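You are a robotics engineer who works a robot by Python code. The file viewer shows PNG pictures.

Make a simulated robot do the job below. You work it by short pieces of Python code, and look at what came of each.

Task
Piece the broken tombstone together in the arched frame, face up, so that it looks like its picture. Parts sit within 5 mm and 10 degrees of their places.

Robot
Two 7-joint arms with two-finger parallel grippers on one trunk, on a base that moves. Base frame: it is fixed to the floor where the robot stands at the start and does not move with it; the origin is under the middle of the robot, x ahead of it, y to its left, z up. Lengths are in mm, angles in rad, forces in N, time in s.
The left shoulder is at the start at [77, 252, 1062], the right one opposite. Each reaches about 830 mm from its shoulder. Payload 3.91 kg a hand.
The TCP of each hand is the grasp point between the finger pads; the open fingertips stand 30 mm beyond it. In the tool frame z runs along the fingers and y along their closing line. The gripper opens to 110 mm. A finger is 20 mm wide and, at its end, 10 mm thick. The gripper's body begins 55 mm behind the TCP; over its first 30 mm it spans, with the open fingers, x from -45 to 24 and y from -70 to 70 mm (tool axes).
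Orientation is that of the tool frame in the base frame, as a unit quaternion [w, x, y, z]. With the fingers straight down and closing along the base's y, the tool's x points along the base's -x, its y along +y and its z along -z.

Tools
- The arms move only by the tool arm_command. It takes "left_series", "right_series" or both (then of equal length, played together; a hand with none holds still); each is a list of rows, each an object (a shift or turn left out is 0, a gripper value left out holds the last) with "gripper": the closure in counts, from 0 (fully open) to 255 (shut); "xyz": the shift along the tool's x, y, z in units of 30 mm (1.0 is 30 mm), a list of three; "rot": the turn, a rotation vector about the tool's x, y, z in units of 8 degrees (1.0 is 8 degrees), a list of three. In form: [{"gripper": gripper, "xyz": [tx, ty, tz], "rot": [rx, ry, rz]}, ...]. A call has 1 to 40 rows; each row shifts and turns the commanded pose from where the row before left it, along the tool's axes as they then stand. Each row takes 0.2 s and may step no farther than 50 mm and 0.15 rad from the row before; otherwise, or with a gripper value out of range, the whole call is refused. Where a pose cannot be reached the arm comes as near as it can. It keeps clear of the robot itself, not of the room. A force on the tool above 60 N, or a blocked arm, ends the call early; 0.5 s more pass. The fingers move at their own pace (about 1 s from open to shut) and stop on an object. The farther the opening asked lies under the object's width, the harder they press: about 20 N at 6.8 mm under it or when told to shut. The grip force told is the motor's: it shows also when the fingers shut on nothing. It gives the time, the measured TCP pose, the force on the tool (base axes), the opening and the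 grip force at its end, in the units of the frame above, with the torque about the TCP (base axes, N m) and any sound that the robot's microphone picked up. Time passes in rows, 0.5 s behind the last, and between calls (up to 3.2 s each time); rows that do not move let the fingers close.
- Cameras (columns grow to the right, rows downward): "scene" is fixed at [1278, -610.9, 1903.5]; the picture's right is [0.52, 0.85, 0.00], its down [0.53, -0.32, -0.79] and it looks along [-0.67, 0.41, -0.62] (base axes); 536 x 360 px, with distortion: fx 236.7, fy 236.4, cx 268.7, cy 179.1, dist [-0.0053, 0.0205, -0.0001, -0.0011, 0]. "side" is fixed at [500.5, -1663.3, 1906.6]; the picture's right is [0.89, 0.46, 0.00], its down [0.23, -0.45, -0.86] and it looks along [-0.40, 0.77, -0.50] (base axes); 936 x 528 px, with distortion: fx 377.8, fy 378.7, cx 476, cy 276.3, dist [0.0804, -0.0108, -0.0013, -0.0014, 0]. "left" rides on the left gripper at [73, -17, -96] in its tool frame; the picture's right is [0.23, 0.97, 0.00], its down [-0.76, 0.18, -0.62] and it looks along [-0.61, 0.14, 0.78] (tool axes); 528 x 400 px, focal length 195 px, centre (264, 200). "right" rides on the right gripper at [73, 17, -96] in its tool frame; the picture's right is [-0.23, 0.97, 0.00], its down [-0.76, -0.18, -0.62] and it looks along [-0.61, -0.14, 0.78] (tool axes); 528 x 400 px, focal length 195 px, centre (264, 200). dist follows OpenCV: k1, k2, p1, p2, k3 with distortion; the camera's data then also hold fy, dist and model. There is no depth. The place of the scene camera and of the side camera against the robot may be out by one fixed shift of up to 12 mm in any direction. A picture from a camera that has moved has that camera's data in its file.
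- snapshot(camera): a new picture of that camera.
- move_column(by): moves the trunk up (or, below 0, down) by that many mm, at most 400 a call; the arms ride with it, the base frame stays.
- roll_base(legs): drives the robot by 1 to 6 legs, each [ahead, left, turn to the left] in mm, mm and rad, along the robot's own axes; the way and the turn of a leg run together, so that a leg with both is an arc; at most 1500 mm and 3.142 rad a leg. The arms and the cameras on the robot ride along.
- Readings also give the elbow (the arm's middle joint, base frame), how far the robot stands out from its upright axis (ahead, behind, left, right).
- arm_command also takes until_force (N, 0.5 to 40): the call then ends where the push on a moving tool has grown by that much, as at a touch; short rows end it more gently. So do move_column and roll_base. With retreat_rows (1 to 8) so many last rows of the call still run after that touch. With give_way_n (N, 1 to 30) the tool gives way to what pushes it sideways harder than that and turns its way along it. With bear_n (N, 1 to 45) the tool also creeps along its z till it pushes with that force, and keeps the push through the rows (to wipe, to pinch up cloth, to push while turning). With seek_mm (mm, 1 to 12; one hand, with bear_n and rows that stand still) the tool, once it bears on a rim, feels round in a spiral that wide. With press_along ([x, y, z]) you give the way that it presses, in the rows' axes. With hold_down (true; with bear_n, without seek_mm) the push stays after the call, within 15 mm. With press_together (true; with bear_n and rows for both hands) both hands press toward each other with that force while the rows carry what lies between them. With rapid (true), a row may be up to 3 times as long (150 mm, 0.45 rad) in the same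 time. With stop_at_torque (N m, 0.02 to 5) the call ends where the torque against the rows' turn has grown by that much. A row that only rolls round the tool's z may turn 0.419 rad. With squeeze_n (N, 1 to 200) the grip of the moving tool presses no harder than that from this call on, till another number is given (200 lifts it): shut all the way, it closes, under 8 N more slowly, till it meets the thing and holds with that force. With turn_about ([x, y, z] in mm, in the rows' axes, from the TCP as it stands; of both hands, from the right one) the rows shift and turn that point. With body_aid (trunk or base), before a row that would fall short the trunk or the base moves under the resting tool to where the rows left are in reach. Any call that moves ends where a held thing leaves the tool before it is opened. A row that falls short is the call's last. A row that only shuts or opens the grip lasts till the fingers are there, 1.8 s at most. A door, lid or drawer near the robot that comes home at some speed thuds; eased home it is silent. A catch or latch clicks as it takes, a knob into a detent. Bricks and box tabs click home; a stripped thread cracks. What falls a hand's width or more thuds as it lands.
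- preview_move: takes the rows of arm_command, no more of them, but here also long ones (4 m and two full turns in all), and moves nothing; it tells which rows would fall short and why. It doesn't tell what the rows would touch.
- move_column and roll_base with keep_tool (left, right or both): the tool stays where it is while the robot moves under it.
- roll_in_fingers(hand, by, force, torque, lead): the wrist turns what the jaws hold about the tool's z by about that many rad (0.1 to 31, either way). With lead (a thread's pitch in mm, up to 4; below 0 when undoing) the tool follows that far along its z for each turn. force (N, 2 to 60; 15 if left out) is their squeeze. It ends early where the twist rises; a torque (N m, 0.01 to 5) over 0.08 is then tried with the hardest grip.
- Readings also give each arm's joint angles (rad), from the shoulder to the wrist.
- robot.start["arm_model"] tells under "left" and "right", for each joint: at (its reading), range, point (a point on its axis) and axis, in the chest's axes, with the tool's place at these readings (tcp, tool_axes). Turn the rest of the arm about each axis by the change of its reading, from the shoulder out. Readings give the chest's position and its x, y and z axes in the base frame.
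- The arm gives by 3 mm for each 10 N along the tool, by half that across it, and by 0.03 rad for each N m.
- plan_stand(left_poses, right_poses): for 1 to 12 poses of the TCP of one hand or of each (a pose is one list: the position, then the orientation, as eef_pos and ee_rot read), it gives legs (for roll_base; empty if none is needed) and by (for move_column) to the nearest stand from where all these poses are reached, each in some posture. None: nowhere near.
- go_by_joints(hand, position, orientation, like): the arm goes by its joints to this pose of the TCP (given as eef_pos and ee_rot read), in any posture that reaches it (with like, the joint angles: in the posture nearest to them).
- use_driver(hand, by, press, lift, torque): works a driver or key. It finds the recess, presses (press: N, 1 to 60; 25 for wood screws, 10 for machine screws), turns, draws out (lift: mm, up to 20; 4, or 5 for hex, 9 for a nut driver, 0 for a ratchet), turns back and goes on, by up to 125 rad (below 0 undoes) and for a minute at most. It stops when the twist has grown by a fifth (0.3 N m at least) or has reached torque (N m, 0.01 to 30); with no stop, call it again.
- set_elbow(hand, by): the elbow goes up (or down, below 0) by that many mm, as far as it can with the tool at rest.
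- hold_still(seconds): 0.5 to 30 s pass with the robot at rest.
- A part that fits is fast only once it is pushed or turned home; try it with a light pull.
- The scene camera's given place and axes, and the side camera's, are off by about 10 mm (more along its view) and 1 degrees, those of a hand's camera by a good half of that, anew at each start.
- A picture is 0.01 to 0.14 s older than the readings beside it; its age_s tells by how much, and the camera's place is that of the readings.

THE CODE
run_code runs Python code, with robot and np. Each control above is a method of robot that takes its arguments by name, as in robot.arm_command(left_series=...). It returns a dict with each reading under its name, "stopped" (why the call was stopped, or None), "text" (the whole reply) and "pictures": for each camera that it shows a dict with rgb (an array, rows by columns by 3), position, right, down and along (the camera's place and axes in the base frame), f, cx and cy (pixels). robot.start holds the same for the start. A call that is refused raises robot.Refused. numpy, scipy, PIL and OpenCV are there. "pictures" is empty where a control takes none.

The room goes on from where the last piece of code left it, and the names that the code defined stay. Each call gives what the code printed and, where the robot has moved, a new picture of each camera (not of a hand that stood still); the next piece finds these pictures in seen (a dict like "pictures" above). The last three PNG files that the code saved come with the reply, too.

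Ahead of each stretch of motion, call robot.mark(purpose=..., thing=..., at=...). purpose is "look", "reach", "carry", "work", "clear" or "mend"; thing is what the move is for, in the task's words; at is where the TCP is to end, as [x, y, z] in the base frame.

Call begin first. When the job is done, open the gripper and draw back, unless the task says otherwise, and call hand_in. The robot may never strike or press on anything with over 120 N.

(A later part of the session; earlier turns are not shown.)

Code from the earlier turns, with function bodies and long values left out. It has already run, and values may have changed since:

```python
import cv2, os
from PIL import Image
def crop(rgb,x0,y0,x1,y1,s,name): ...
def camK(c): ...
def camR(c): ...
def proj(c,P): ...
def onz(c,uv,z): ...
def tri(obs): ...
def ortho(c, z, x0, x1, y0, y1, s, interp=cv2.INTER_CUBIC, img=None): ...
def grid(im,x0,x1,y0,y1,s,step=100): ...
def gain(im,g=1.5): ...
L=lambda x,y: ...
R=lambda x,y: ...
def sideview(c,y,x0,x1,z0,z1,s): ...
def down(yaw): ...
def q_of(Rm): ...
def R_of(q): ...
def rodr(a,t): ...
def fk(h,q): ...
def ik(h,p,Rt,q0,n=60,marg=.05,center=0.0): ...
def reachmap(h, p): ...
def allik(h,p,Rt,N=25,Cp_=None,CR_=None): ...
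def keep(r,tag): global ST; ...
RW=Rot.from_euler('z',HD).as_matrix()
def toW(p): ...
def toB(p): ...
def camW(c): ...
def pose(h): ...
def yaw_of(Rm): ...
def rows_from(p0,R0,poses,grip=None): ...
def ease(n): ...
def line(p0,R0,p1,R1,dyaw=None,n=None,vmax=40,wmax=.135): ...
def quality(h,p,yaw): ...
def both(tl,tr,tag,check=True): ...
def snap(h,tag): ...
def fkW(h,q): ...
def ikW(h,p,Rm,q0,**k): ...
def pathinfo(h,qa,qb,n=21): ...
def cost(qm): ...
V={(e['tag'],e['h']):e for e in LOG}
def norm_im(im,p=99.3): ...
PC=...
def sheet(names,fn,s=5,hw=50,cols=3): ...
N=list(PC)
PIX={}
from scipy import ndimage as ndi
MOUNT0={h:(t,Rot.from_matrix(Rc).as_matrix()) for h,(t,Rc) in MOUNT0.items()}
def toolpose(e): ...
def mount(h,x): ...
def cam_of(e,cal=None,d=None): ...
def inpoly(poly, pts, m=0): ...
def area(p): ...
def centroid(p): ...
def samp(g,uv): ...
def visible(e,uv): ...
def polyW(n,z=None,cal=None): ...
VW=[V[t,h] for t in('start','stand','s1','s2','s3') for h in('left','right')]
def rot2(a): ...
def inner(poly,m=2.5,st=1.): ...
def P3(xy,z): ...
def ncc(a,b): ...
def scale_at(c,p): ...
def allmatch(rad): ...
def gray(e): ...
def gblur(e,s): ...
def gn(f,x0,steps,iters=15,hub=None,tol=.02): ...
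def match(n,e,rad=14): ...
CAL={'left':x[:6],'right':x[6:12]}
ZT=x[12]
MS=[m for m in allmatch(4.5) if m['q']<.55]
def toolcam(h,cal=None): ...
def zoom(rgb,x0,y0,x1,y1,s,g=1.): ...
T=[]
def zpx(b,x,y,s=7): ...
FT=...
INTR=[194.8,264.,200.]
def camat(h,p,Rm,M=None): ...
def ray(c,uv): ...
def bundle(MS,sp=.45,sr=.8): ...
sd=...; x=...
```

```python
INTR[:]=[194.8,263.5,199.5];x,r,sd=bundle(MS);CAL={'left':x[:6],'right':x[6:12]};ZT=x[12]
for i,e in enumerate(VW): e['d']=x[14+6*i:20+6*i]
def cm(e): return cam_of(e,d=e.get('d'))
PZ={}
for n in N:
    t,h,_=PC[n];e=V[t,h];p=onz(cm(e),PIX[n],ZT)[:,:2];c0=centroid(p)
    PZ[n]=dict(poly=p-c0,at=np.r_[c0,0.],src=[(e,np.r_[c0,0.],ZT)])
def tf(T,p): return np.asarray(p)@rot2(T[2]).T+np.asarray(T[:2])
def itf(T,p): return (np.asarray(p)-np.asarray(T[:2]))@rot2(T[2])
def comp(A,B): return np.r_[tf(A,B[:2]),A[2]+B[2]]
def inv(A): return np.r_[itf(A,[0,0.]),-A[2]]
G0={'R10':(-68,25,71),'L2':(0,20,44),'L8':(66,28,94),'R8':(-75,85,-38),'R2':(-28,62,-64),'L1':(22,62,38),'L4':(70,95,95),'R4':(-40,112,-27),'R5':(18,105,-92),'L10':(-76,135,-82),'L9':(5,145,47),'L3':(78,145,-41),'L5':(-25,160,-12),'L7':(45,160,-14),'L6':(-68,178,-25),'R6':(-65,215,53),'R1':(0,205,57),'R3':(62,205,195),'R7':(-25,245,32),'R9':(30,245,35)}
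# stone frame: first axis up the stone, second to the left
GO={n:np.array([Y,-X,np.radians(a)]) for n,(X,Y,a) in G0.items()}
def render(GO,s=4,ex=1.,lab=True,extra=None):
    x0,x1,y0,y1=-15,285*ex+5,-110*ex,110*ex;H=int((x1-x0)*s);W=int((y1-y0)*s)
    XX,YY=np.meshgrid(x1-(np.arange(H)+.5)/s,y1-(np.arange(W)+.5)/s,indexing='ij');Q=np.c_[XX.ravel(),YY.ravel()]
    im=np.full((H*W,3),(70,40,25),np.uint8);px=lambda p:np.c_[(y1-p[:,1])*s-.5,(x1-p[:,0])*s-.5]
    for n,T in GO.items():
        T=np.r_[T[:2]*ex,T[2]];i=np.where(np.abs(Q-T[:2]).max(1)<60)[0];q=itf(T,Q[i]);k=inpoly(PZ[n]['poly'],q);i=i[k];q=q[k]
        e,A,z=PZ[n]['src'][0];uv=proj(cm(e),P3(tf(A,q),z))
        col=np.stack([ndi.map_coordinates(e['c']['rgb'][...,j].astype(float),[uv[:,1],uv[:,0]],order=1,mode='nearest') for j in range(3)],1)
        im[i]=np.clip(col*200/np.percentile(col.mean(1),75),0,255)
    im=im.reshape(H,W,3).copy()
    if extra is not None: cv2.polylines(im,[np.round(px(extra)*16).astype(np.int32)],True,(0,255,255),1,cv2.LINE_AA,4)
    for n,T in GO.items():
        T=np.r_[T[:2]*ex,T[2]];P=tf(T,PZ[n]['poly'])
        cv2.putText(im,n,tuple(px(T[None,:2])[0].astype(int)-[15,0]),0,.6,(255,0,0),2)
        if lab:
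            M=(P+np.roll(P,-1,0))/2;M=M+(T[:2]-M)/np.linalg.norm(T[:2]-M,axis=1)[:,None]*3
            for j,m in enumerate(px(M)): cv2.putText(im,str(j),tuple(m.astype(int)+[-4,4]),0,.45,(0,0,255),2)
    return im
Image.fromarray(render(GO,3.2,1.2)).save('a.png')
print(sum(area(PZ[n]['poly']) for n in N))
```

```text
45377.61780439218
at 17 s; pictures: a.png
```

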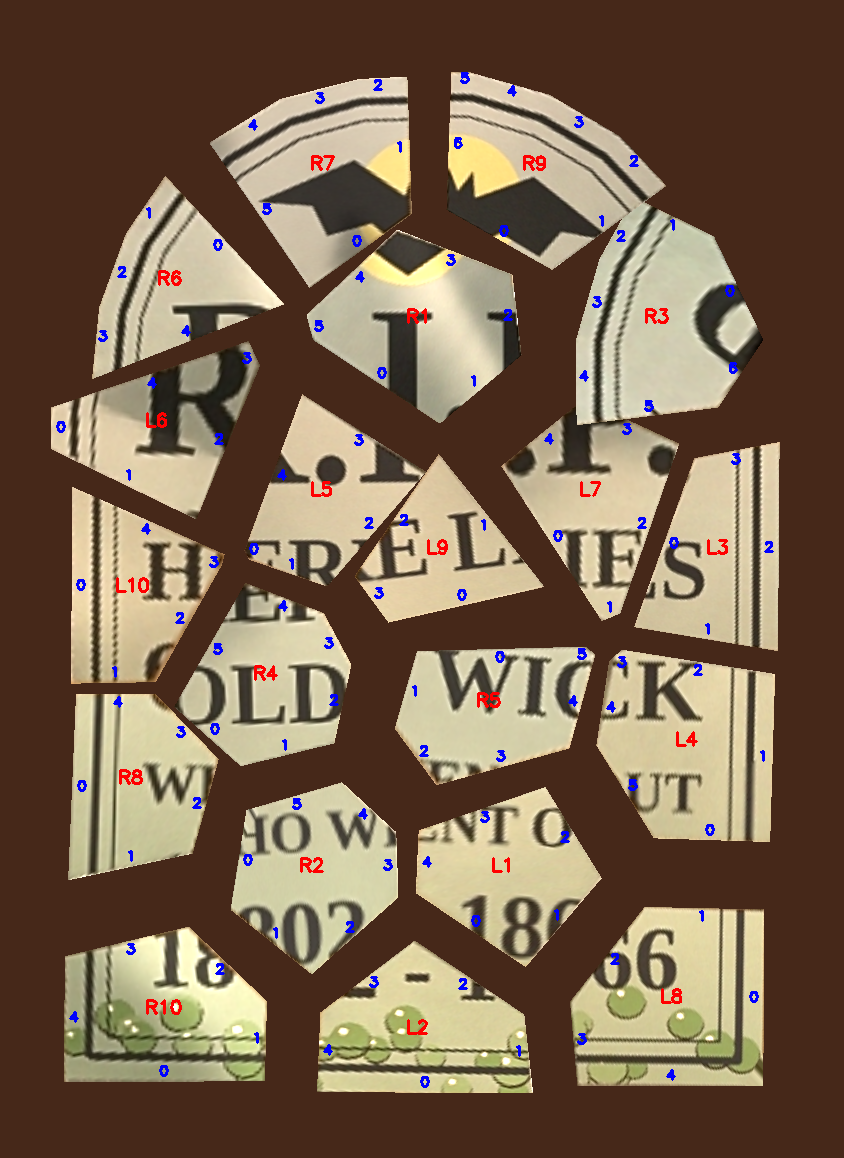

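```python
GO['R3']=np.array([205,-65,np.radians(52)]);GO['R9'][2]=np.radians(43)
ADJ="R7:1-R9:6 R7:0-R1:4 R9:0-R1:3 R9:1-R3:5 R7:5-R6:0 R6:4-L6:4 R1:5-L6:3 R1:0-L5:3 R1:1-L7:4 R1:2-R3:6 L6:2-L5:4 L6:1-L10:4 L5:1-R4:4 L5:2-L9:2 L9:1-L7:0 L9:3-R4:3 L9:0-R5:0 L7:2-L3:0 L7:3-R3:0 L3:1-L4:2 L3:3-R3:1 L4:4-R5:4 L4:5-L1:2 L4:0-L8:1 R5:1-R4:2 R5:2-R2:4 R5:3-L1:3 R4:5-L10:2 R4:0-R8:3 R4:1-R2:5 L10:1-R8:4 R8:2-R2:0 R8:1-R10:3 R2:1-R10:2 R2:2-L2:3 R2:3-L1:4 L1:0-L2:2 L1:1-L8:2 R10:1-L2:4 L2:1-L8:3"
ADJ=[tuple((s.split(':')[0],int(s.split(':')[1])) for s in a.split('-')) for a in ADJ.split()]
# outer edges: angle of the outward normal (0 = up the stone, 90 = left)
OUT={('R10',0):180,('L2',0):180,('L8',4):180,('R10',4):90,('R8',0):90,('L10',0):90,('L6',0):90,('L8',0):-90,('L4',1):-90,('L3',2):-90,
('R6',3):82.5,('R6',2):67.5,('R6',1):52.5,('R7',4):37.5,('R7',3):22.5,('R7',2):7.5,('R9',4):-7.5,('R9',3):-22.5,('R9',2):-37.5,('R3',4):-52.5,('R3',3):-67.5,('R3',2):-82.5}
def edge(P,j): return P[j],P[(j+1)%len(P)]
def outdist(p,a,Wd,Hs):
    nrm=np.array([np.cos(np.radians(a)),np.sin(np.radians(a))])
    if a==180: return -p[0]
    if abs(a)==90: return p@nrm-Wd
    return (p-[Hs,0])@nrm-Wd*np.cos(np.radians(7.5))
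def solve(GO,show=True):
    def f(x):
        P={n:tf(x[3*i:3*i+3]*[1,1,1/30],PZ[n]['poly']) for i,n in enumerate(N)};g,Wd,Hs=x[60:63];r=[]
        for (a,i),(b,j) in ADJ:
            a0,a1=edge(P[a],i);b0,b1=edge(P[b],j);d=(a1-a0)+(b0-b1);d/=np.linalg.norm(d);nr=np.array([d[1],-d[0]])
            r+=[(b1-a0)@nr-g,(b0-a1)@nr-g,.1*((b1+b0-a0-a1)@d)/2]
        for (a,i),an in OUT.items(): r+=[outdist(p,an,Wd,Hs) for p in edge(P[a],i)]
        return np.array(r)
    x,r,H=gn(f,np.r_[np.concatenate([GO[n]*[1,1,30] for n in N]),1,93,175],.05,iters=30,hub=.5)
    if show:
        print('gap,W,Hs',x[60:].round(2),np.sqrt(np.diag(np.linalg.inv(H)))[60:].round(2)*.3,'rms',r.std().round(2))
        for k,a in enumerate(ADJ):
            if np.abs(r[3*k:3*k+2]).max()>.5: print(a,r[3*k:3*k+3].round(2))
        for k,a in enumerate(OUT):
            q=r[3*len(ADJ)+2*k:][:2]
            if np.abs(q).max()>.5: print(a,q.round(2))
    return {n:x[3*i:3*i+3]*[1,1,1/30] for i,n in enumerate(N)},x[60:]
GO,GP=solve(GO)
Image.fromarray(render(GO,4,1.)).save('a.png')
```

```text
gap,W,Hs [  2.1   96.   178.31] [0.282 0.372 1.047] rms 0.31
(('R7', 1), ('R9', 6)) [-0.59  0.63 -0.01]
(('R1', 5), ('L6', 3)) [ 1.52 -0.18  0.08]
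(('R1', 0), ('L5', 3)) [-0.05 -0.54  0.07]
(('R1', 1), ('L7', 4)) [-0.14  0.59  0.02]
(('R1', 2), ('R3', 6)) [-0.76  0.08  0.09]
(('L7', 2), ('L3', 0)) [ 0.52 -0.05 -0.04]
(('L3', 1), ('L4', 2)) [ 0.53 -0.06 -0.06]
(('L4', 4), ('R5', 4)) [-1.06  0.12 -0.14]
(('L4', 5), ('L1', 2)) [0.63 0.2  0.07]
(('R5', 2), ('R2', 4)) [ 0.21 -0.55  0.07]
(('R4', 0), ('R8', 3)) [-0.69  0.28 -0.15]
(('R4', 1), ('R2', 5)) [-0.54  0.25 -0.04]
(('L10', 1), ('R8', 4)) [ 0.57 -0.31 -0.05]
(('R2', 1), ('R10', 2)) [-0.52  0.02 -0.02]
(('L1', 0), ('L2', 2)) [0.12 0.9  0.1 ]
(('L1', 1), ('L8', 2)) [ 0.14 -0.55 -0.  ]
('L4', 1) [-0.59  0.35]
('R3', 2) [0.53 0.15]
at 17 s; pictures: a.png
```

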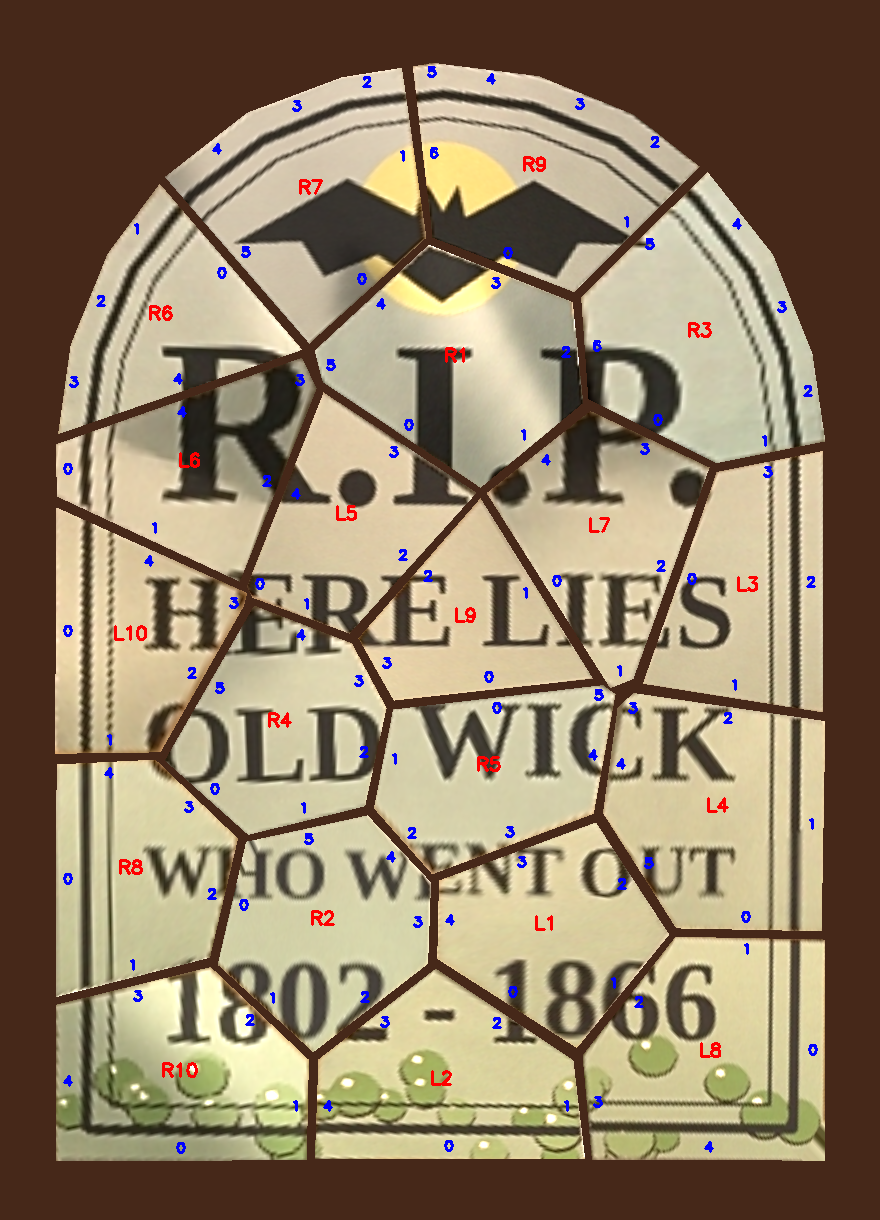

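```python
Image.fromarray(zoom(V['s1','left']['c']['rgb'],0,0,300,250,4,3)).save('a.png')
Image.fromarray(zoom(V['stand','right']['c']['rgb'],170,55,330,215,7,3)).save('b.png')
Image.fromarray(zoom(V['s1','right']['c']['rgb'],330,90,528,260,6,3)).save('c.png')
```

```text
at 17 s; pictures: a.png, b.png, c.png
```

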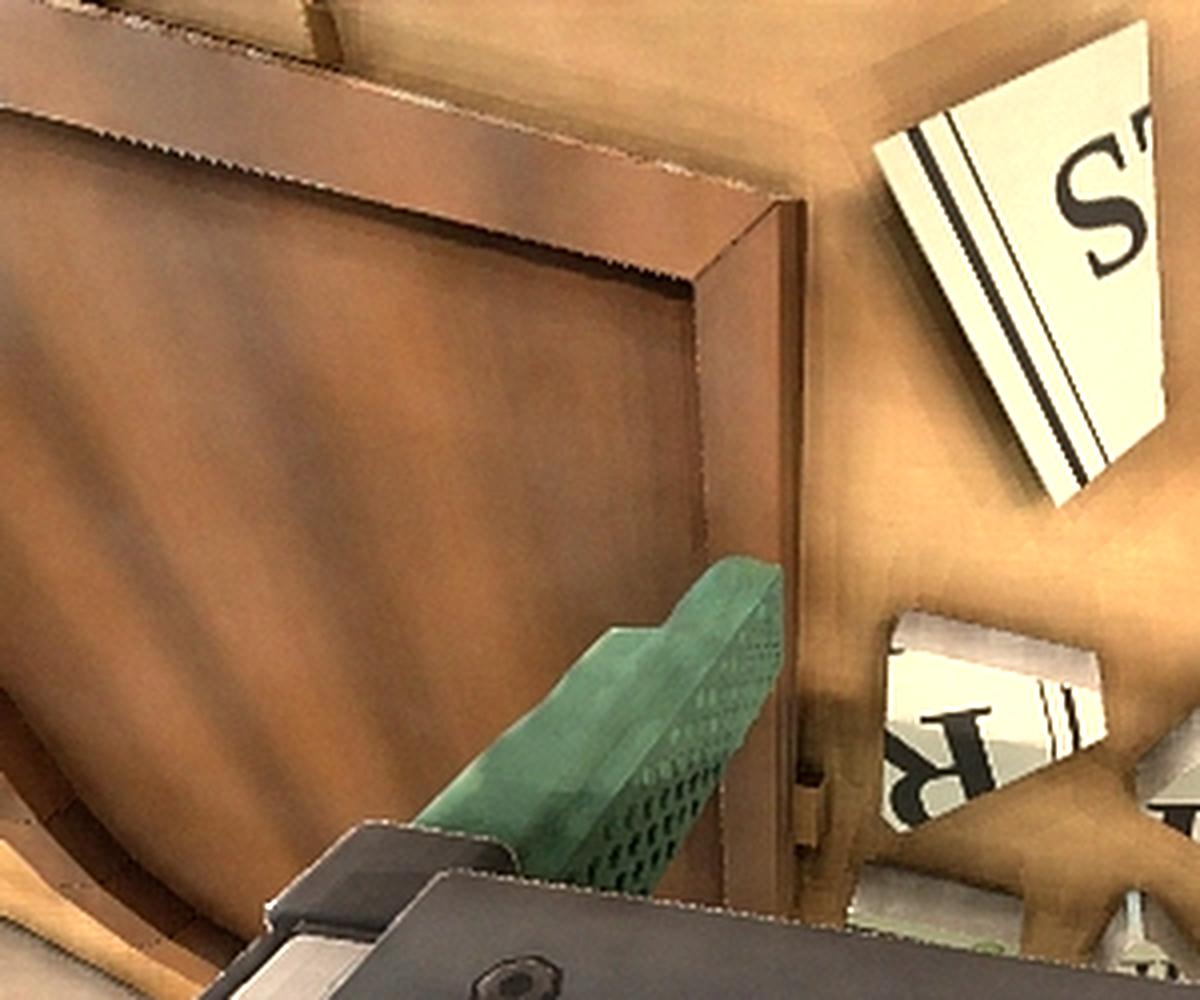

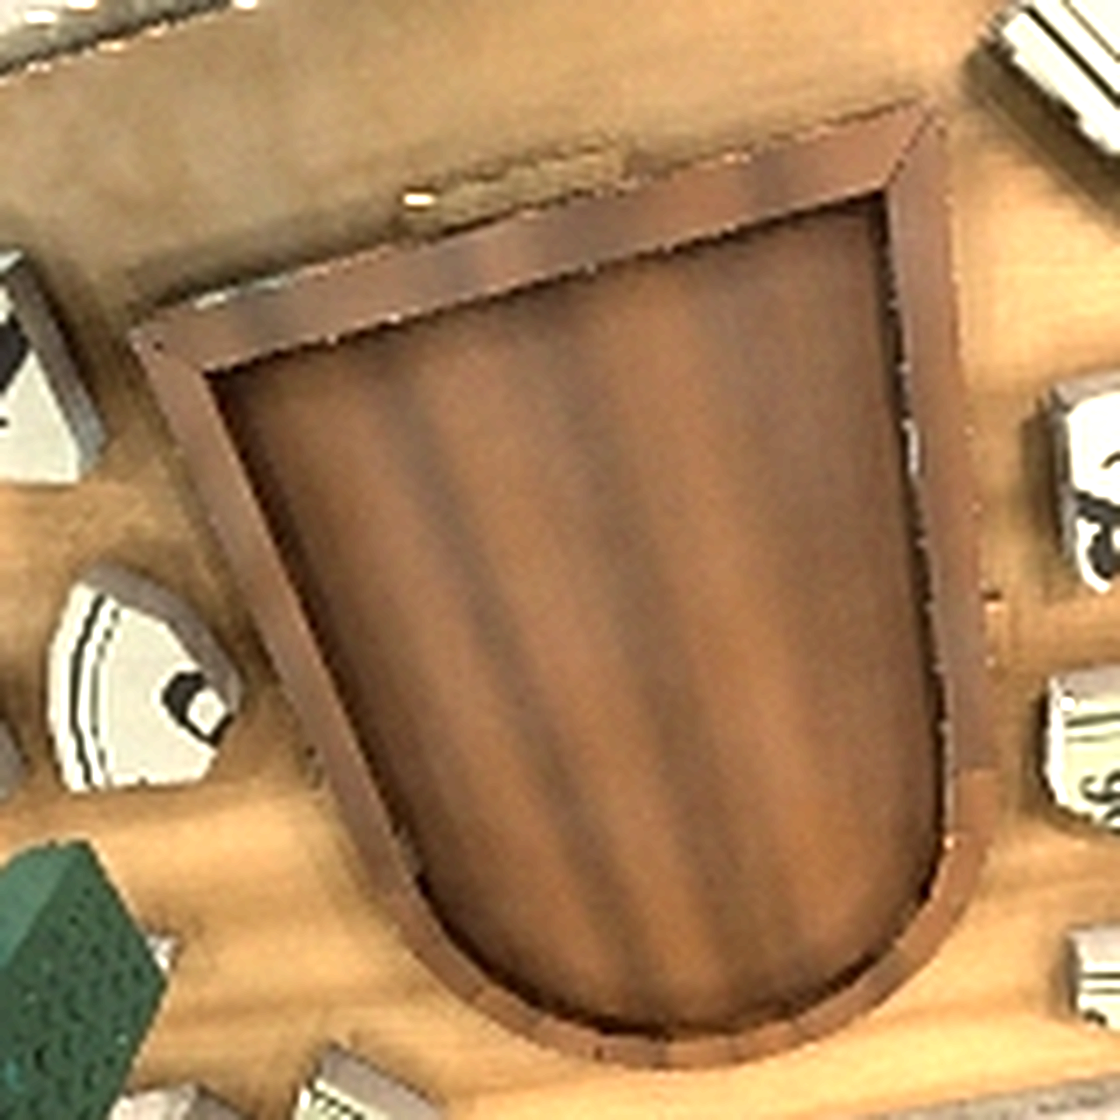

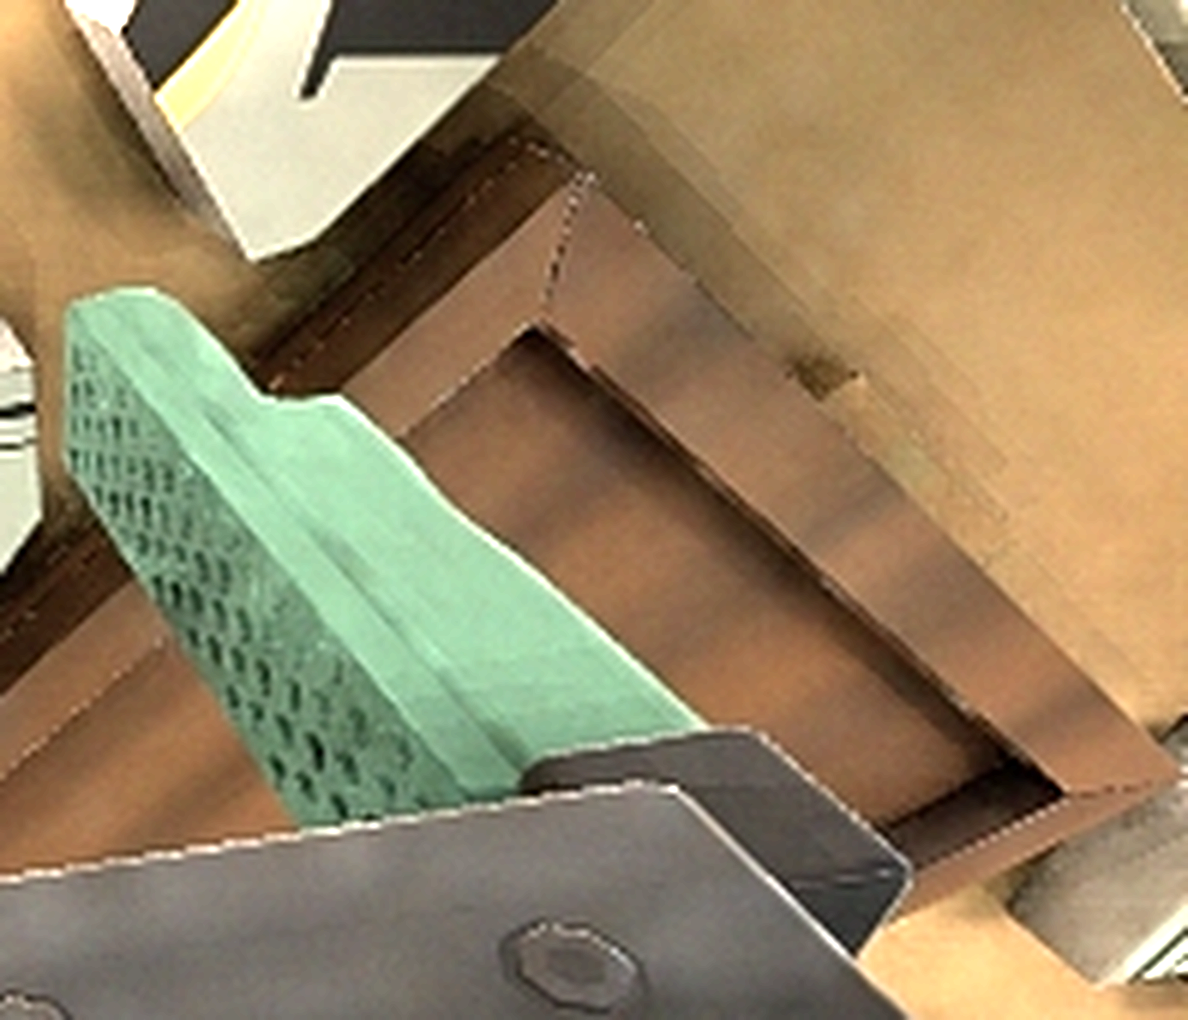

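```python
cA=cm(V['s1','left']);cB=cm(V['stand','right']);cC=cm(V['s1','right'])
A=lambda x,y:(cA,zpx((0,0),x,y,4));Bq=lambda x,y:(cB,zpx((170,55),x,y,7));Cq=lambda x,y:(cC,zpx((330,90),x,y,6))
p1,r=tri([A(695,280),Bq(886,190),Cq(1062,795)]);print('inner L',p1.round(1),r)
p2,r=tri([A(778,200),Bq(940,105),Cq(1180,775)]);print('outer L',p2.round(1),r)
p3,r=tri([Bq(206,373),Cq(540,322)]);print('inner R',p3.round(1),r)
p4,r=tri([Bq(132,332),Cq(590,175)]);print('outer R',p4.round(1),r)
def below(p,c,uv):
    zs=np.arange(770,835,.1);d=np.linalg.norm(proj(c,np.c_[np.tile(p[:2],(len(zs),1)),zs])-uv,axis=1);return zs[d.argmin()].round(1),d.min().round(1)
print('floor',below(p1,*Cq(1010,760)),'board',below(p2,*A(806,200)),below(p4,*Cq(525,115)))
for n,top,bot in(('L6',(396,384),(383,438)),('L6',(127,381),(145,436)),('L1',(378,180),(462,190)),('L1',(360,358),(445,348)),('R8',(256,413),(292,485)),('R2',(132,157),(97,105)),('R2',(247,112),(202,64)),('L9',(320,398),(370,420)),('R3',(215,437),(270,453)),('L4',(420,162),(485,170))):
    t,h,(u,v)=PC[n];c0=camW(V[t,h]['c']);c=cm(V[t,h])
    f=lambda q:proj(c0,[u+50-(q[1]+.5)/5,v+50-(q[0]+.5)/5,824])[0]
    print(n,below(onz(c,f(top),ZT)[0],c,f(bot)))
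print(ZT)
```

```text
inner L [362.6  89.7 826.4] [array([0. , 0.7]), array([-0. , -0.3]), array([ 0., -0.])]
outer L [347.2 104.7 826. ] [array([0.6, 0.8]), array([-0.3, -0.3]), array([0.1, 0.3])]
inner R [ 363.9 -100.7  826.9] [array([-0. , -0.1]), array([-0.1,  0.2])]
outer R [ 348.9 -115.9  827.7] [array([-0.3, -0.4]), array([-0.8,  1. ])]
floor (np.float64(815.3), np.float64(0.4)) board (np.float64(808.4), np.float64(0.5)) (np.float64(810.8), np.float64(5.8))
L6 (np.float64(810.2), np.float64(0.4))
L6 (np.float64(810.2), np.float64(0.2))
L1 (np.float64(808.6), np.float64(1.5))
L1 (np.float64(808.3), np.float64(1.4))
R8 (np.float64(810.1), np.float64(1.0))
R2 (np.float64(810.2), np.float64(0.5))
R2 (np.float64(810.5), np.float64(0.8))
L9 (np.float64(808.2), np.float64(0.4))
R3 (np.float64(811.3), np.float64(0.1))
L4 (np.float64(808.8), np.float64(2.0))
831.0527672168303
at 17 s; pictures: none, as the robot has not moved
```

```python
def rgbf(e):
    if 'lin' not in e: e['lin']=[ndi.spline_filter((e['c']['rgb'][...,j].astype(float)/255)**1.0,3) for j in range(3)]
    return e['lin']
def sampc(e,uv): return np.stack([ndi.map_coordinates(g,[uv[:,1],uv[:,0]],order=3,prefilter=False,mode='nearest') for g in rgbf(e)],1)
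def edge_off(e,c,a,b,z,rad=1.5,fr=(.12,.88),to3=None):
    # offset (outward, to the right of a->b) of the strongest colour step; returns offset, strength, px per mm
    d=b-a;Ln=np.linalg.norm(d);d=d/Ln;nr=np.array([d[1],-d[0]])
    t=np.linspace(fr[0]*Ln,fr[1]*Ln,max(5,int((fr[1]-fr[0])*Ln*1.5)));s=np.arange(-rad-1.5,rad+1.501,.1)
    Q=(a+t[:,None,None]*d+s[None,:,None]*nr).reshape(-1,2);Q3=P3(Q,z) if to3 is None else to3(Q)
    uv=proj(c,Q3);ok=visible(e,uv).reshape(len(t),len(s)).all(1)
    if ok.mean()<.6: return None
    U=uv.reshape(len(t),len(s),2);du=U[-1,len(s)//2]-U[0,len(s)//2];du/=np.linalg.norm(du);dn=(U[len(t)//2,-1]-U[len(t)//2,0])/(s[-1]-s[0]);sc=abs(du[0]*dn[1]-du[1]*dn[0])
    I=sampc(e,uv).reshape(len(t),len(s),3)[ok]
    Gd=ndi.gaussian_filter1d(I,max(1,4/sc),axis=1,order=1,mode='nearest')
    Gd=ndi.uniform_filter1d(Gd,5,axis=0,mode='nearest')
    lum=Gd.mean(2,keepdims=True);g=np.sqrt((lum[...,0]**2)+4*((Gd-lum)**2).sum(2))
    g=np.mean(g**.8,0);k=np.where(np.abs(s)<=rad)[0];w=g*np.exp(-.5*(s/(1.3*rad))**2);i=k[w[k].argmax()]
    while k[0]<i<k[-1] and max(g[i-1],g[i+1])>g[i]: i=i-1 if g[i-1]>g[i+1] else i+1
    if i in(k[0],k[-1]): return None
    o=s[i]+.1*.5*(g[i-1]-g[i+1])/(g[i-1]-2*g[i]+g[i+1]-1e-12)
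    return o,g[i]/np.median(g),sc,t[ok].mean()/Ln
def reg2(n,e,c,T0,z,src=0,rad=0):
    # planar pose of piece n in view e by its print
    e0,A0,z0=PZ[n]['src'][src];c0=cm(e0);G=inner(PZ[n]['poly'],1.5,1.)
    ok=visible(e,proj(c,P3(tf(T0,G),z)))&visible(e0,proj(c0,P3(tf(A0,G),z0)))
    if ok.mean()<.5: return None
    G=G[ok];s0=scale_at(c0,[*A0[:2],z0]);s1=scale_at(c,[*T0[:2],z]);r=np.sqrt(s0.prod()/s1.prod())
    g0=gblur(e0,.5*np.sqrt(max(r*r-1,0))+.4);g1=gblur(e,.5*np.sqrt(max(1/r/r-1,0))+.4)
    T=samp(g0,proj(c0,P3(tf(A0,G),z0)));Bq=np.c_[np.ones(len(G)),G/25];Qm,_=np.linalg.qr(np.c_[Bq*T[:,None],np.ones(len(G))])
    def f(x):
        I=samp(g1,proj(c,P3(tf(T0+x*[1,1,1/25],G),z)));I=(I-I.mean())/I.std();return I-Qm@(Qm.T@I)
    x,rr,H=gn(f,[0,0,0],.15,hub=.5)
    return T0+x*[1,1,1/25],rr.std(),s1
def refit_poly(n,views,prior=.5):
    P=PZ[n]['poly'];m=len(P);lines=[];info=[]
    for j in range(m):
        a,b=edge(P,j);Ln=np.linalg.norm(b-a);rows=[[1/prior,0,0],[0,1/prior,0]];obs=[]
        for e,c,T,z,to3 in views:
            for fr in([(.1,.5),(.5,.9)] if Ln>20 else [(.2,.8)]):
                if Ln<5: continue
                f3=(lambda Q:P3(tf(T,Q),z)) if to3 is None else to3
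                o=edge_off(e,c,a,b,z,1.3,fr,f3)
                if o is None or o[1]<1.3 or o[2]<.5: continue
                obs.append((o[3],o[0],(.12+.2/o[2])*(1+1/(o[1]-1))))
        x=np.zeros(2)
        for it in range(4):
            R_=np.array(rows+[[(1-t)*w,t*w,o*w] for t,o,s in obs for w in[1/s/np.sqrt(1+((o-(1-t)*x[0]-t*x[1])/.4)**2)]])
            x=np.linalg.lstsq(R_[:,:2],R_[:,2],rcond=None)[0]
        d=(b-a)/Ln;nr=np.array([d[1],-d[0]]);lines.append((a+x[0]*nr,b+x[1]*nr));info.append((len(obs),*x.round(2)))
    Q=[]
    for j in range(m):
        (a0,a1),(b0,b1)=lines[j-1],lines[j];n0=(a1-a0)@rot2(np.pi/2);n0/=np.linalg.norm(n0);n1=(b1-b0)@rot2(np.pi/2);n1/=np.linalg.norm(n1)
        Q.append(np.linalg.lstsq(np.r_[[n0,n1],.05*np.eye(2)],np.r_[n0@a1,n1@b0,.05*(a1+b0)/2],rcond=None)[0])
    return np.array(Q),info
for n in N:
    vs=[]
    for e in VW:
        c=cm(e);o=reg2(n,e,c,PZ[n]['at'],ZT)
        if o is not None and o[1]<.45 and o[2][1]>.45: vs.append((e,c,o[0],ZT,None))
    PZ[n]['views']=vs;PZ[n]['poly0']=PZ[n]['poly'].copy()
    Q,info=refit_poly(n,vs);PZ[n]['poly']=Q
    Q,info2=refit_poly(n,vs);PZ[n]['poly']=Q
    print(n,len(vs),round(area(PZ[n]['poly0'])),round(area(Q)),[tuple(float(v) for v in i) for i in info])
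GO,GP=solve(GO)
```

```text
L1 4 2005 2034 [(6.0, 0.28, 0.19), (7.0, -0.15, -0.1), (6.0, -0.02, 0.08), (7.0, 0.24, 0.17), (3.0, 0.17, 0.17)]
L2 4 2351 2362 [(7.0, 0.08, 0.24), (8.0, -0.15, 0.01), (8.0, -0.05, -0.3), (6.0, 0.1, 0.13), (6.0, 0.08, 0.05)]
L3 4 2131 2173 [(7.0, 0.09, 0.15), (7.0, 0.14, 0.07), (7.0, 0.34, 0.23), (8.0, 0.16, 0.06)]
L4 1 2761 2777 [(2.0, 0.15, 0.18), (2.0, 0.32, 0.17), (2.0, -0.06, 0.02), (1.0, -0.01, -0.01), (2.0, -0.19, -0.13), (2.0, -0.02, 0.03)]
L5 3 1836 1849 [(0.0, 0.0, 0.0), (5.0, -0.16, 0.0), (6.0, 0.23, 0.35), (5.0, -0.35, -0.26), (4.0, 0.31, 0.24)]
L6 2 2014 2029 [(2.0, 0.18, 0.18), (4.0, 0.08, 0.11), (4.0, -0.12, -0.17), (1.0, 0.0, 0.0), (4.0, 0.07, 0.23)]
L7 1 2079 2111 [(2.0, 0.24, 0.2), (1.0, 0.15, 0.15), (2.0, 0.05, 0.16), (2.0, -0.12, -0.05), (2.0, 0.1, 0.07)]
L8 2 2995 2954 [(3.0, 0.06, 0.01), (4.0, -0.35, -0.12), (3.0, -0.13, -0.21), (2.0, -0.12, -0.12), (4.0, -0.33, -0.22)]
L9 1 1594 1609 [(2.0, 0.19, 0.19), (2.0, 0.06, 0.03), (2.0, -0.08, 0.02), (1.0, 0.11, 0.11)]
L10 1 2013 2033 [(2.0, 0.11, 0.13), (2.0, -0.02, -0.05), (2.0, -0.04, -0.04), (0.0, 0.0, 0.0), (2.0, 0.11, 0.21)]
R1 2 2520 2546 [(2.0, 0.17, 0.15), (4.0, 0.32, 0.36), (4.0, -0.26, 0.28), (2.0, 0.16, -0.06), (4.0, -0.17, 0.02), (2.0, 0.16, 0.16)]
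R2 1 2169 2181 [(0.0, 0.0, 0.0), (2.0, 0.09, 0.11), (2.0, 0.03, 0.11), (2.0, 0.04, 0.0), (2.0, -0.15, -0.2), (1.0, 0.24, 0.1)]
R3 1 2892 2918 [(2.0, 0.18, 0.15), (0.0, 0.0, 0.0), (2.0, 0.18, 0.2), (2.0, 0.1, 0.09), (2.0, 0.12, 0.13), (2.0, 0.05, 0.03), (2.0, -0.1, -0.09)]
R4 2 2077 2090 [(2.0, -0.17, -0.11), (4.0, -0.06, -0.16), (4.0, 0.48, 0.35), (2.0, 0.1, 0.1), (4.0, -0.17, -0.21), (3.0, 0.29, 0.2)]
R5 2 2018 2010 [(4.0, 0.07, 0.01), (4.0, -0.01, 0.1), (4.0, -0.54, -0.53), (4.0, 0.1, -0.09), (4.0, 0.11, 0.05), (0.0, 0.0, 0.0)]
R6 1 1898 1939 [(2.0, 0.17, 0.12), (2.0, -0.04, -0.0), (2.0, 0.11, 0.14), (2.0, 0.12, 0.11), (2.0, 0.18, 0.19)]
R7 3 2666 2673 [(6.0, -0.18, -0.08), (6.0, -0.13, -0.01), (3.0, 0.3, 0.3), (5.0, 0.04, -0.02), (6.0, -0.07, 0.0), (5.0, 0.14, 0.16)]
R8 1 2119 2108 [(2.0, -0.1, -0.19), (2.0, -0.08, 0.05), (1.0, -0.14, -0.06), (2.0, 0.08, 0.04), (2.0, 0.11, 0.11)]
R9 1 2650 2705 [(2.0, 0.33, 0.26), (2.0, 0.42, 0.42), (2.0, -0.12, -0.13), (2.0, -0.03, 0.07), (2.0, 0.1, 0.18), (1.0, -0.08, -0.08), (2.0, 0.22, 0.15)]
R10 2 2591 2559 [(4.0, -0.25, -0.16), (4.0, -0.0, -0.08), (3.0, -0.13, -0.07), (2.0, -0.01, -0.1), (4.0, -0.03, 0.01)]
gap,W,Hs [  1.24  95.12 175.93] [0.279 0.369 1.038] rms 0.24
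(('R1', 5), ('L6', 3)) [ 0.76 -0.93  0.08]
(('L4', 4), ('R5', 4)) [-0.67  0.2  -0.08]
(('L4', 5), ('L1', 2)) [0.59 0.05 0.06]
(('R4', 5), ('L10', 2)) [-0.13 -0.53  0.02]
(('L1', 1), ('L8', 2)) [ 0.29 -0.5   0.01]
('L4', 1) [-0.5   0.28]
('R7', 3) [-0.63  0.13]
('R3', 2) [0.54 0.27]
at 17 s; pictures: none, as the robot has not moved
```

```python
def outline(Wd,Hs,off=0.):
    a=np.radians(np.arange(-90,90.1,15));Rr=Wd+off/np.cos(np.radians(7.5))
    P=np.c_[Hs+Rr*np.cos(a),Rr*np.sin(a)];P[0,1]=-Wd-off;P[-1,1]=Wd+off
    return np.r_[[[-off,-Wd-off]],P,[[-off,Wd+off]]]
FR=np.array([363.3,-5.5,np.radians(.4)]);FP=dict(W=95.2,Hs=176.,z=827.,rim=15.)
def frame_segs(FP):
    out=[]
    for k,off in enumerate((0,FP['rim'])):
        O=outline(FP['W'],FP['Hs'],off)
        for j in range(len(O)):
            a,b=edge(O,j);m=max(1,int(np.linalg.norm(b-a)/35))
            for i in range(m): out.append((k,j,i/m,(i+1)/m))
    return out
def seg_pts(sg,FP):
    k,j,t0,t1=sg;a,b=edge(outline(FP['W'],FP['Hs'],k*FP['rim']),j);return a+(b-a)*t0,a+(b-a)*t1
def frame_obs(e,c,FR,FP,rad):
    ob=[]
    for sg in frame_segs(FP):
        a,b=seg_pts(sg,FP);a,b=tf(FR,[a,b])
        mid=np.r_[(a+b)/2,FP['z']]
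        if (mid-c['position'])@c['along']<20: continue
        o=edge_off(e,c,a,b,FP['z'],rad)
        if o is None or o[1]<1.4 or o[2]<.35: continue
        d=(b-a)/np.linalg.norm(b-a);p=a+(b-a)*o[3]+o[0]*np.array([d[1],-d[0]])
        ob.append((sg,proj(c,[*p,FP['z']])[0],.15+.2/o[2]))
    return ob
def fres(ob,c,FR,FP):
    if not ob: return np.zeros(0)
    p=itf(FR,onz(c,[o[1] for o in ob],FP['z'])[:,:2]);Os=[outline(FP['W'],FP['Hs'],k*FP['rim']) for k in(0,1)];r=[]
    for q,(sg,uv,s) in zip(p,ob):
        a,b=edge(Os[sg[0]],sg[1]);d=(b-a)/np.linalg.norm(b-a);r.append((q-a)@[d[1],-d[0]])
    return np.array(r)
for rad in(3,1.8,1.3):
    OB=[(e,cm(e),frame_obs(e,cm(e),FR,FP,rad)) for e in VW]
    def f(x):
        F=np.r_[x[:2],x[2]/100];Q=dict(W=x[3],Hs=x[4],z=x[5],rim=x[6])
        return np.concatenate([fres(ob,c,F,Q)/[o[2] for o in ob] for e,c,ob in OB if ob])
    x,r,H=gn(f,[*FR[:2],FR[2]*100,FP['W'],FP['Hs'],FP['z'],FP['rim']],.05,hub=1.)
    FR=np.r_[x[:2],x[2]/100];FP=dict(W=x[3],Hs=x[4],z=x[5],rim=x[6]);print(x.round(2),r.std().round(2),[len(o[2]) for o in OB],np.sqrt(np.diag(np.linalg.inv(H))).round(2))
def overlay(e,c,z,B,polys,g=2.5,cols=None):
    x0,x1,y0,y1,s=B;im=gain(ortho(c,z,*B,interp=cv2.INTER_LANCZOS4),g)
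    for i,P in enumerate(polys):
        q=np.c_[(y1-P[:,1])*s-.5,(x1-P[:,0])*s-.5];cv2.polylines(im,[np.round(q*16).astype(np.int32)],True,(0,255,255) if cols is None else cols[i],1,cv2.LINE_AA,4)
    return im
Os=[tf(FR,outline(FP['W'],FP['Hs'],k*FP['rim'])) for k in(0,1)]
B=(335,665,-130,120,2.4)
Image.fromarray(np.hstack([overlay(e,cm(e),FP['z'],B,Os) for e in(V['stand','right'],V['s1','left'])])).save('a.png')
Image.fromarray(np.hstack([overlay(e,cm(e),FP['z'],B,Os) for e in(V['s3','left'],V['s1','right'])])).save('b.png')
```

```text
[ 3.6278e+02 -6.1200e+00  6.7000e-01  9.5270e+01  1.7566e+02  8.2701e+02
  1.5660e+01] 0.95 [12, 22, 22, 34, 15, 17, 13, 0, 11, 0] [0.08 0.1  0.08 0.08 0.2  0.08 0.08]
[ 3.6272e+02 -6.0700e+00  6.3000e-01  9.5310e+01  1.7567e+02  8.2701e+02
  1.5600e+01] 0.81 [11, 19, 19, 26, 16, 17, 13, 0, 10, 0] [0.08 0.1  0.08 0.08 0.2  0.08 0.08]
[ 3.6272e+02 -6.0600e+00  6.5000e-01  9.5300e+01  1.7563e+02  8.2702e+02
  1.5590e+01] 0.79 [11, 16, 18, 21, 16, 16, 12, 0, 10, 0] [0.08 0.1  0.08 0.08 0.22 0.09 0.08]
at 17 s; pictures: a.png, b.png
```

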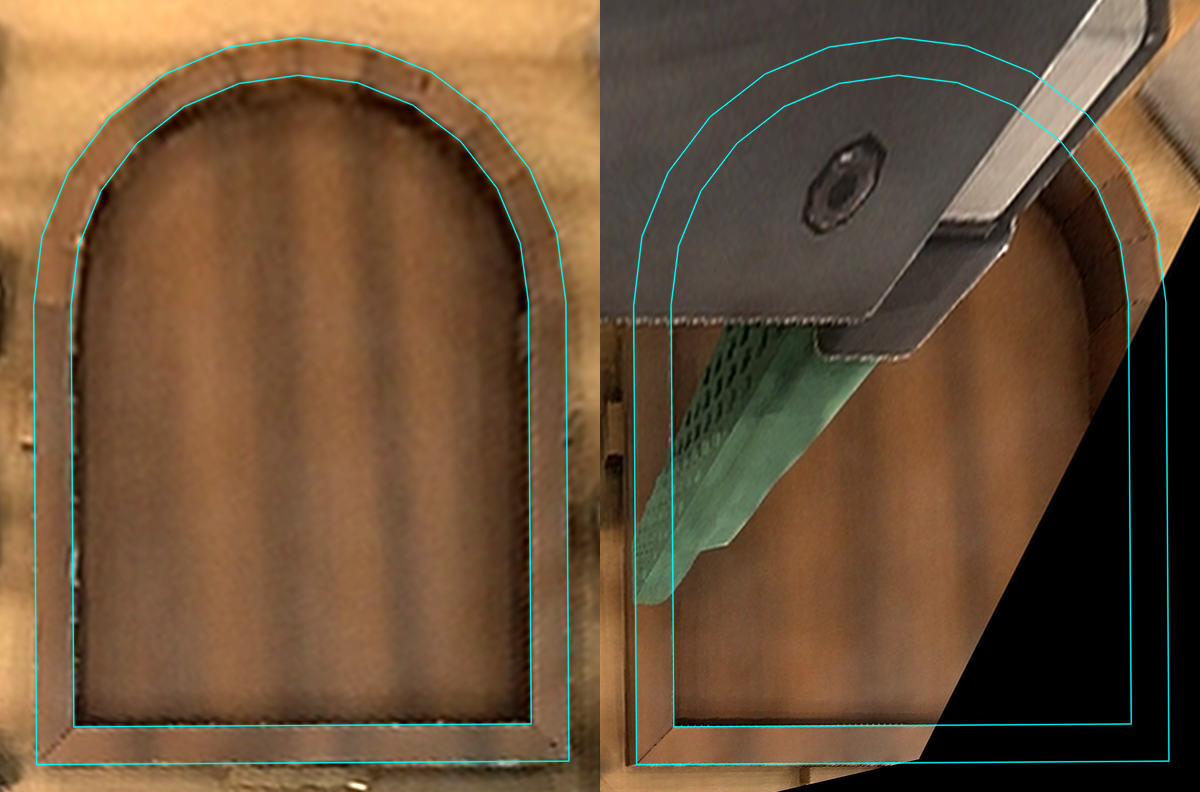

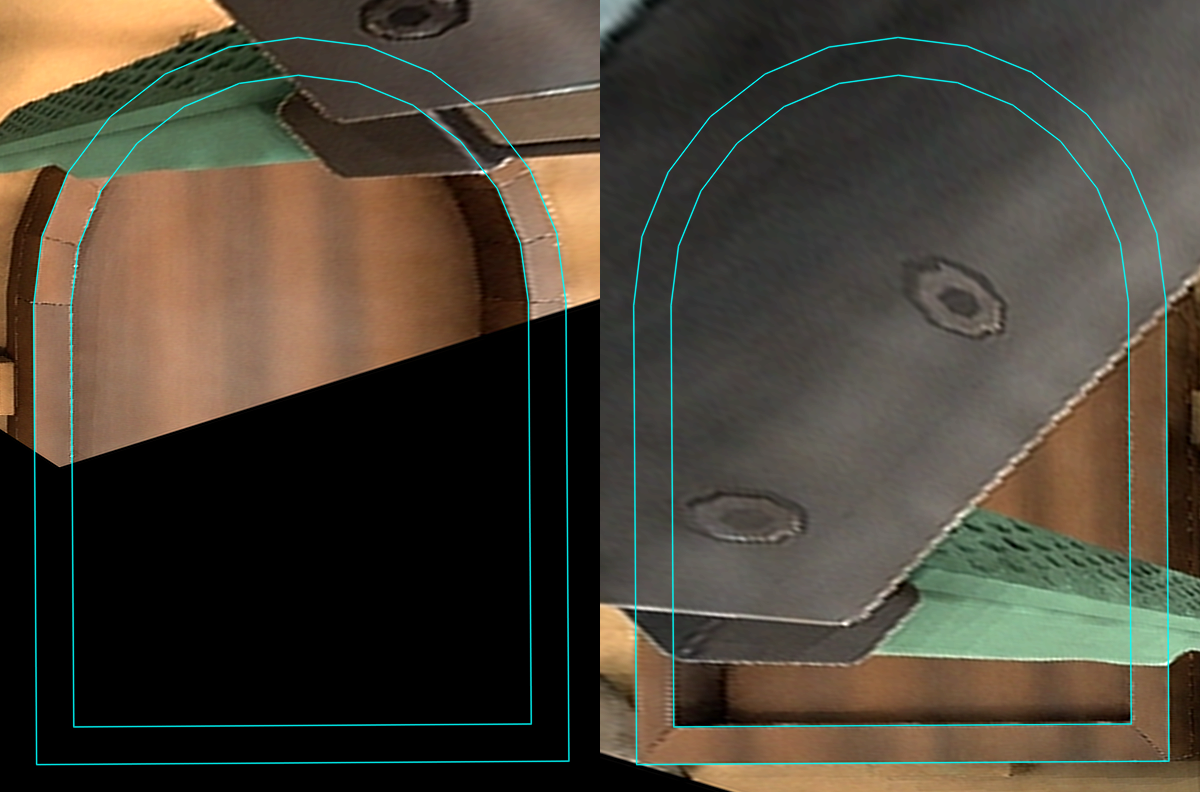

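```python
FP['Hs']=175.9
def solve2(GO,wts=None,show=True):
    # layout in the frame: crack g between pieces, g/2 to the rim
    def f(x):
        P={n:tf(x[3*i:3*i+3]*[1,1,1/30],PZ[n]['poly']) for i,n in enumerate(N)};g=x[60];r=[]
        for (a,i),(b,j) in ADJ:
            a0,a1=edge(P[a],i);b0,b1=edge(P[b],j);d=(a1-a0)+(b0-b1);d/=np.linalg.norm(d);nr=np.array([d[1],-d[0]])
            r+=[(b1-a0)@nr-g,(b0-a1)@nr-g,.1*((b1+b0-a0-a1)@d)/2]
        for (a,i),an in OUT.items(): r+=[outdist(p,an,FP['W'],FP['Hs'])+g/2 for p in edge(P[a],i)]
        return np.array(r)
    x,r,H=gn(f,np.r_[np.concatenate([GO[n]*[1,1,30] for n in N]),1],.05,iters=30,hub=.5)
    if show: print('gap',x[60].round(2),'rms',r.std().round(2))
    return {n:x[3*i:3*i+3]*[1,1,1/30] for i,n in enumerate(N)},x[60]
GO,GAP=solve2(GO)
def clip_strip(P,lo,hi):
    # part of polygon with lo<=x<=hi
    for sg,c in((1,lo),(-1,hi)):
        out=[]
        for a,b in zip(P,np.roll(P,-1,0)):
            ia=sg*(a[0]-c)>=0;ib=sg*(b[0]-c)>=0
            if ia: out.append(a)
            if ia!=ib: out.append(a+(b-a)*(c-a[0])/(b[0]-a[0]))
        P=np.array(out)
        if len(P)==0: break
    return P
HWF=9.5
def grasps(n):
    P=PZ[n]['poly'];G=[]
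    for j in range(len(P)):
        a,b=edge(P,j);Ln=np.linalg.norm(b-a)
        if Ln<13: continue
        ang=np.arctan2(*(b-a)[::-1]);Q=P@rot2(ang)   # edge j at the bottom, along +x
        x0,x1,y0=Q[j,0],Q[(j+1)%len(P),0],Q[j,1];k=Q[:,1].argmax();xv=Q[k,0]
        for s in np.arange(-14,14.1,1.):
            f0,f1=max(x0,s-HWF),min(x1,s+HWF)
            if f1-f0<11: continue
            C=clip_strip(Q,s-HWF,s+HWF);top=C[C[:,1].argmax()]
            if abs(xv-s)<=HWF-3 and min(xv-f0,f1-xv)>=3:
                mg=min(xv-f0,f1-xv,HWF-abs(xv-s));typ='A';pen=max(0,6-mg)*.12+max(0,abs(s)-5)*.06+max(0,abs(xv)-6)*.04
            else:
                # both pads on edges: angle between them
                tops=[clip_strip(Q,x-.01,x+.01) for x in(s-HWF,s+HWF)]
                if min(len(t) for t in tops)==0 or f1-f0<17: continue
                sl=abs(np.degrees(np.arctan((tops[1][:,1].max()-tops[0][:,1].max())/(2*HWF))))
                if sl>16: continue
                typ='B%.0f'%sl;pen=max(0,sl-3)*.09+max(0,abs(s)-4)*.06+.1
            w=top[1]-y0;ctr=rot2(ang)@[s,y0+w/2]
            G.append(dict(j=j,s=s,typ=typ,pen=pen,w=w,g=np.r_[ctr,ang]))
    return G
GR={n:grasps(n) for n in N}
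for n in N:
    bs={}
    for g in GR[n]:
        if g['j'] not in bs or g['pen']<bs[g['j']]['pen']: bs[g['j']]=g
    print(n,[(j,g['typ'],int(g['s']),round(g['pen'],2),round(g['w'])) for j,g in bs.items()])
```

```text
gap 1.03 rms 0.24
L1 [(0, 'A', -5, 0.0, 51), (1, 'A', -5, np.float64(0.08), 53), (2, 'A', 6, np.float64(0.19), 52), (3, 'A', 2, 0.0, 52), (4, 'A', -3, 0.0, 58)]
L2 [(0, 'A', -5, 0.0, 48), (1, 'B8', -5, np.float64(0.62), 67), (4, 'B8', 3, np.float64(0.56), 67)]
L3 [(0, 'B7', 14, np.float64(1.09), 46), (1, 'B1', 4, 0.1, 65), (2, 'B15', -14, np.float64(1.81), 46), (3, 'A', -8, np.float64(0.44), 65)]
L4 [(0, 'B7', -3, np.float64(0.49), 58), (1, 'A', -4, 0.0, 55), (2, 'A', 4, np.float64(0.03), 57), (4, 'B7', -4, np.float64(0.5), 56), (5, 'A', -5, 0.0, 59)]
L5 [(1, 'B13', -4, np.float64(0.97), 53), (2, 'B5', 10, np.float64(0.62), 46), (3, 'A', 7, np.float64(0.28), 52), (4, 'B2', -9, np.float64(0.4), 45)]
L6 [(1, 'A', 9, np.float64(0.55), 57), (2, 'A', -5, np.float64(0.06), 56), (4, 'A', -4, 0.0, 48)]
L7 [(0, 'A', -2, 0.0, 51), (2, 'A', -4, 0.0, 51)]
L8 [(0, 'A', -3, 0.0, 60), (1, 'B1', -4, 0.1, 55), (2, 'A', 0, 0.0, 64), (3, 'B5', 5, np.float64(0.34), 61), (4, 'B1', -1, 0.1, 55)]
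L9 [(0, 'A', 3, np.float64(0.01), 48), (1, 'A', -5, np.float64(0.03), 45), (2, 'A', -6, np.float64(0.25), 51), (3, 'B2', -2, 0.1, 45)]
L10 [(0, 'A', -8, np.float64(0.47), 48), (2, 'B13', 11, np.float64(1.44), 53), (4, 'A', 2, 0.0, 57)]
R1 [(0, 'B1', 9, np.float64(0.4), 52), (1, 'B3', -4, 0.1, 55), (2, 'A', 2, 0.0, 66), (3, 'B1', -9, np.float64(0.4), 52), (4, 'B3', -4, 0.1, 55)]
R2 [(0, 'A', 1, 0.0, 51), (1, 'B1', -3, 0.1, 53), (2, 'A', -5, 0.0, 52), (3, 'B11', 0, np.float64(0.83), 52), (4, 'B1', 3, 0.1, 53), (5, 'A', 5, np.float64(0.37), 55)]
R3 [(0, 'B5', -10, np.float64(0.65), 65), (1, 'A', 6, np.float64(0.2), 72), (2, 'A', -11, np.float64(0.93), 57), (3, 'A', -5, 0.0, 56), (5, 'A', -5, 0.0, 69), (6, 'B11', 6, np.float64(0.98), 58)]
R4 [(0, 'A', -4, 0.0, 53), (1, 'A', -3, 0.0, 55), (2, 'B1', -7, np.float64(0.28), 52), (3, 'B1', 1, 0.1, 55), (4, 'A', -4, 0.0, 54), (5, 'A', 3, np.float64(0.0), 50)]
R5 [(0, 'B2', 10, np.float64(0.46), 42), (1, 'A', 2, 0.0, 54), (2, 'A', 1, np.float64(0.31), 63), (3, 'B2', -11, np.float64(0.52), 42), (4, 'B8', 2, np.float64(0.54), 54)]
R6 [(0, 'A', -5, 0.0, 61), (1, 'A', -12, np.float64(0.78), 54), (2, 'A', -5, np.float64(0.34), 55), (4, 'A', 7, np.float64(0.29), 51)]
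R7 [(0, 'B4', -8, np.float64(0.46), 54), (1, 'A', 6, np.float64(0.19), 63), (4, 'B4', 9, np.float64(0.51), 54), (5, 'A', -6, np.float64(0.27), 63)]
R8 [(0, 'A', -6, np.float64(0.18), 45), (1, 'B4', -3, np.float64(0.22), 56), (2, 'B13', -3, np.float64(1.04), 44), (3, 'A', -5, np.float64(0.12), 60), (4, 'B11', 1, np.float64(0.84), 56)]
R9 [(0, 'A', -5, np.float64(0.09), 48), (1, 'A', -5, 0.0, 69), (3, 'B1', -4, 0.1, 48), (4, 'B13', 11, np.float64(1.46), 49), (6, 'A', 1, 0.0, 69)]
R10 [(0, 'A', 5, np.float64(0.1), 48), (1, 'B1', -4, 0.1, 63), (2, 'A', 4, np.float64(0.15), 61), (3, 'B14', -4, np.float64(1.07), 49), (4, 'A', -5, 0.0, 63)]
at 17 s; pictures: none, as the robot has not moved
```

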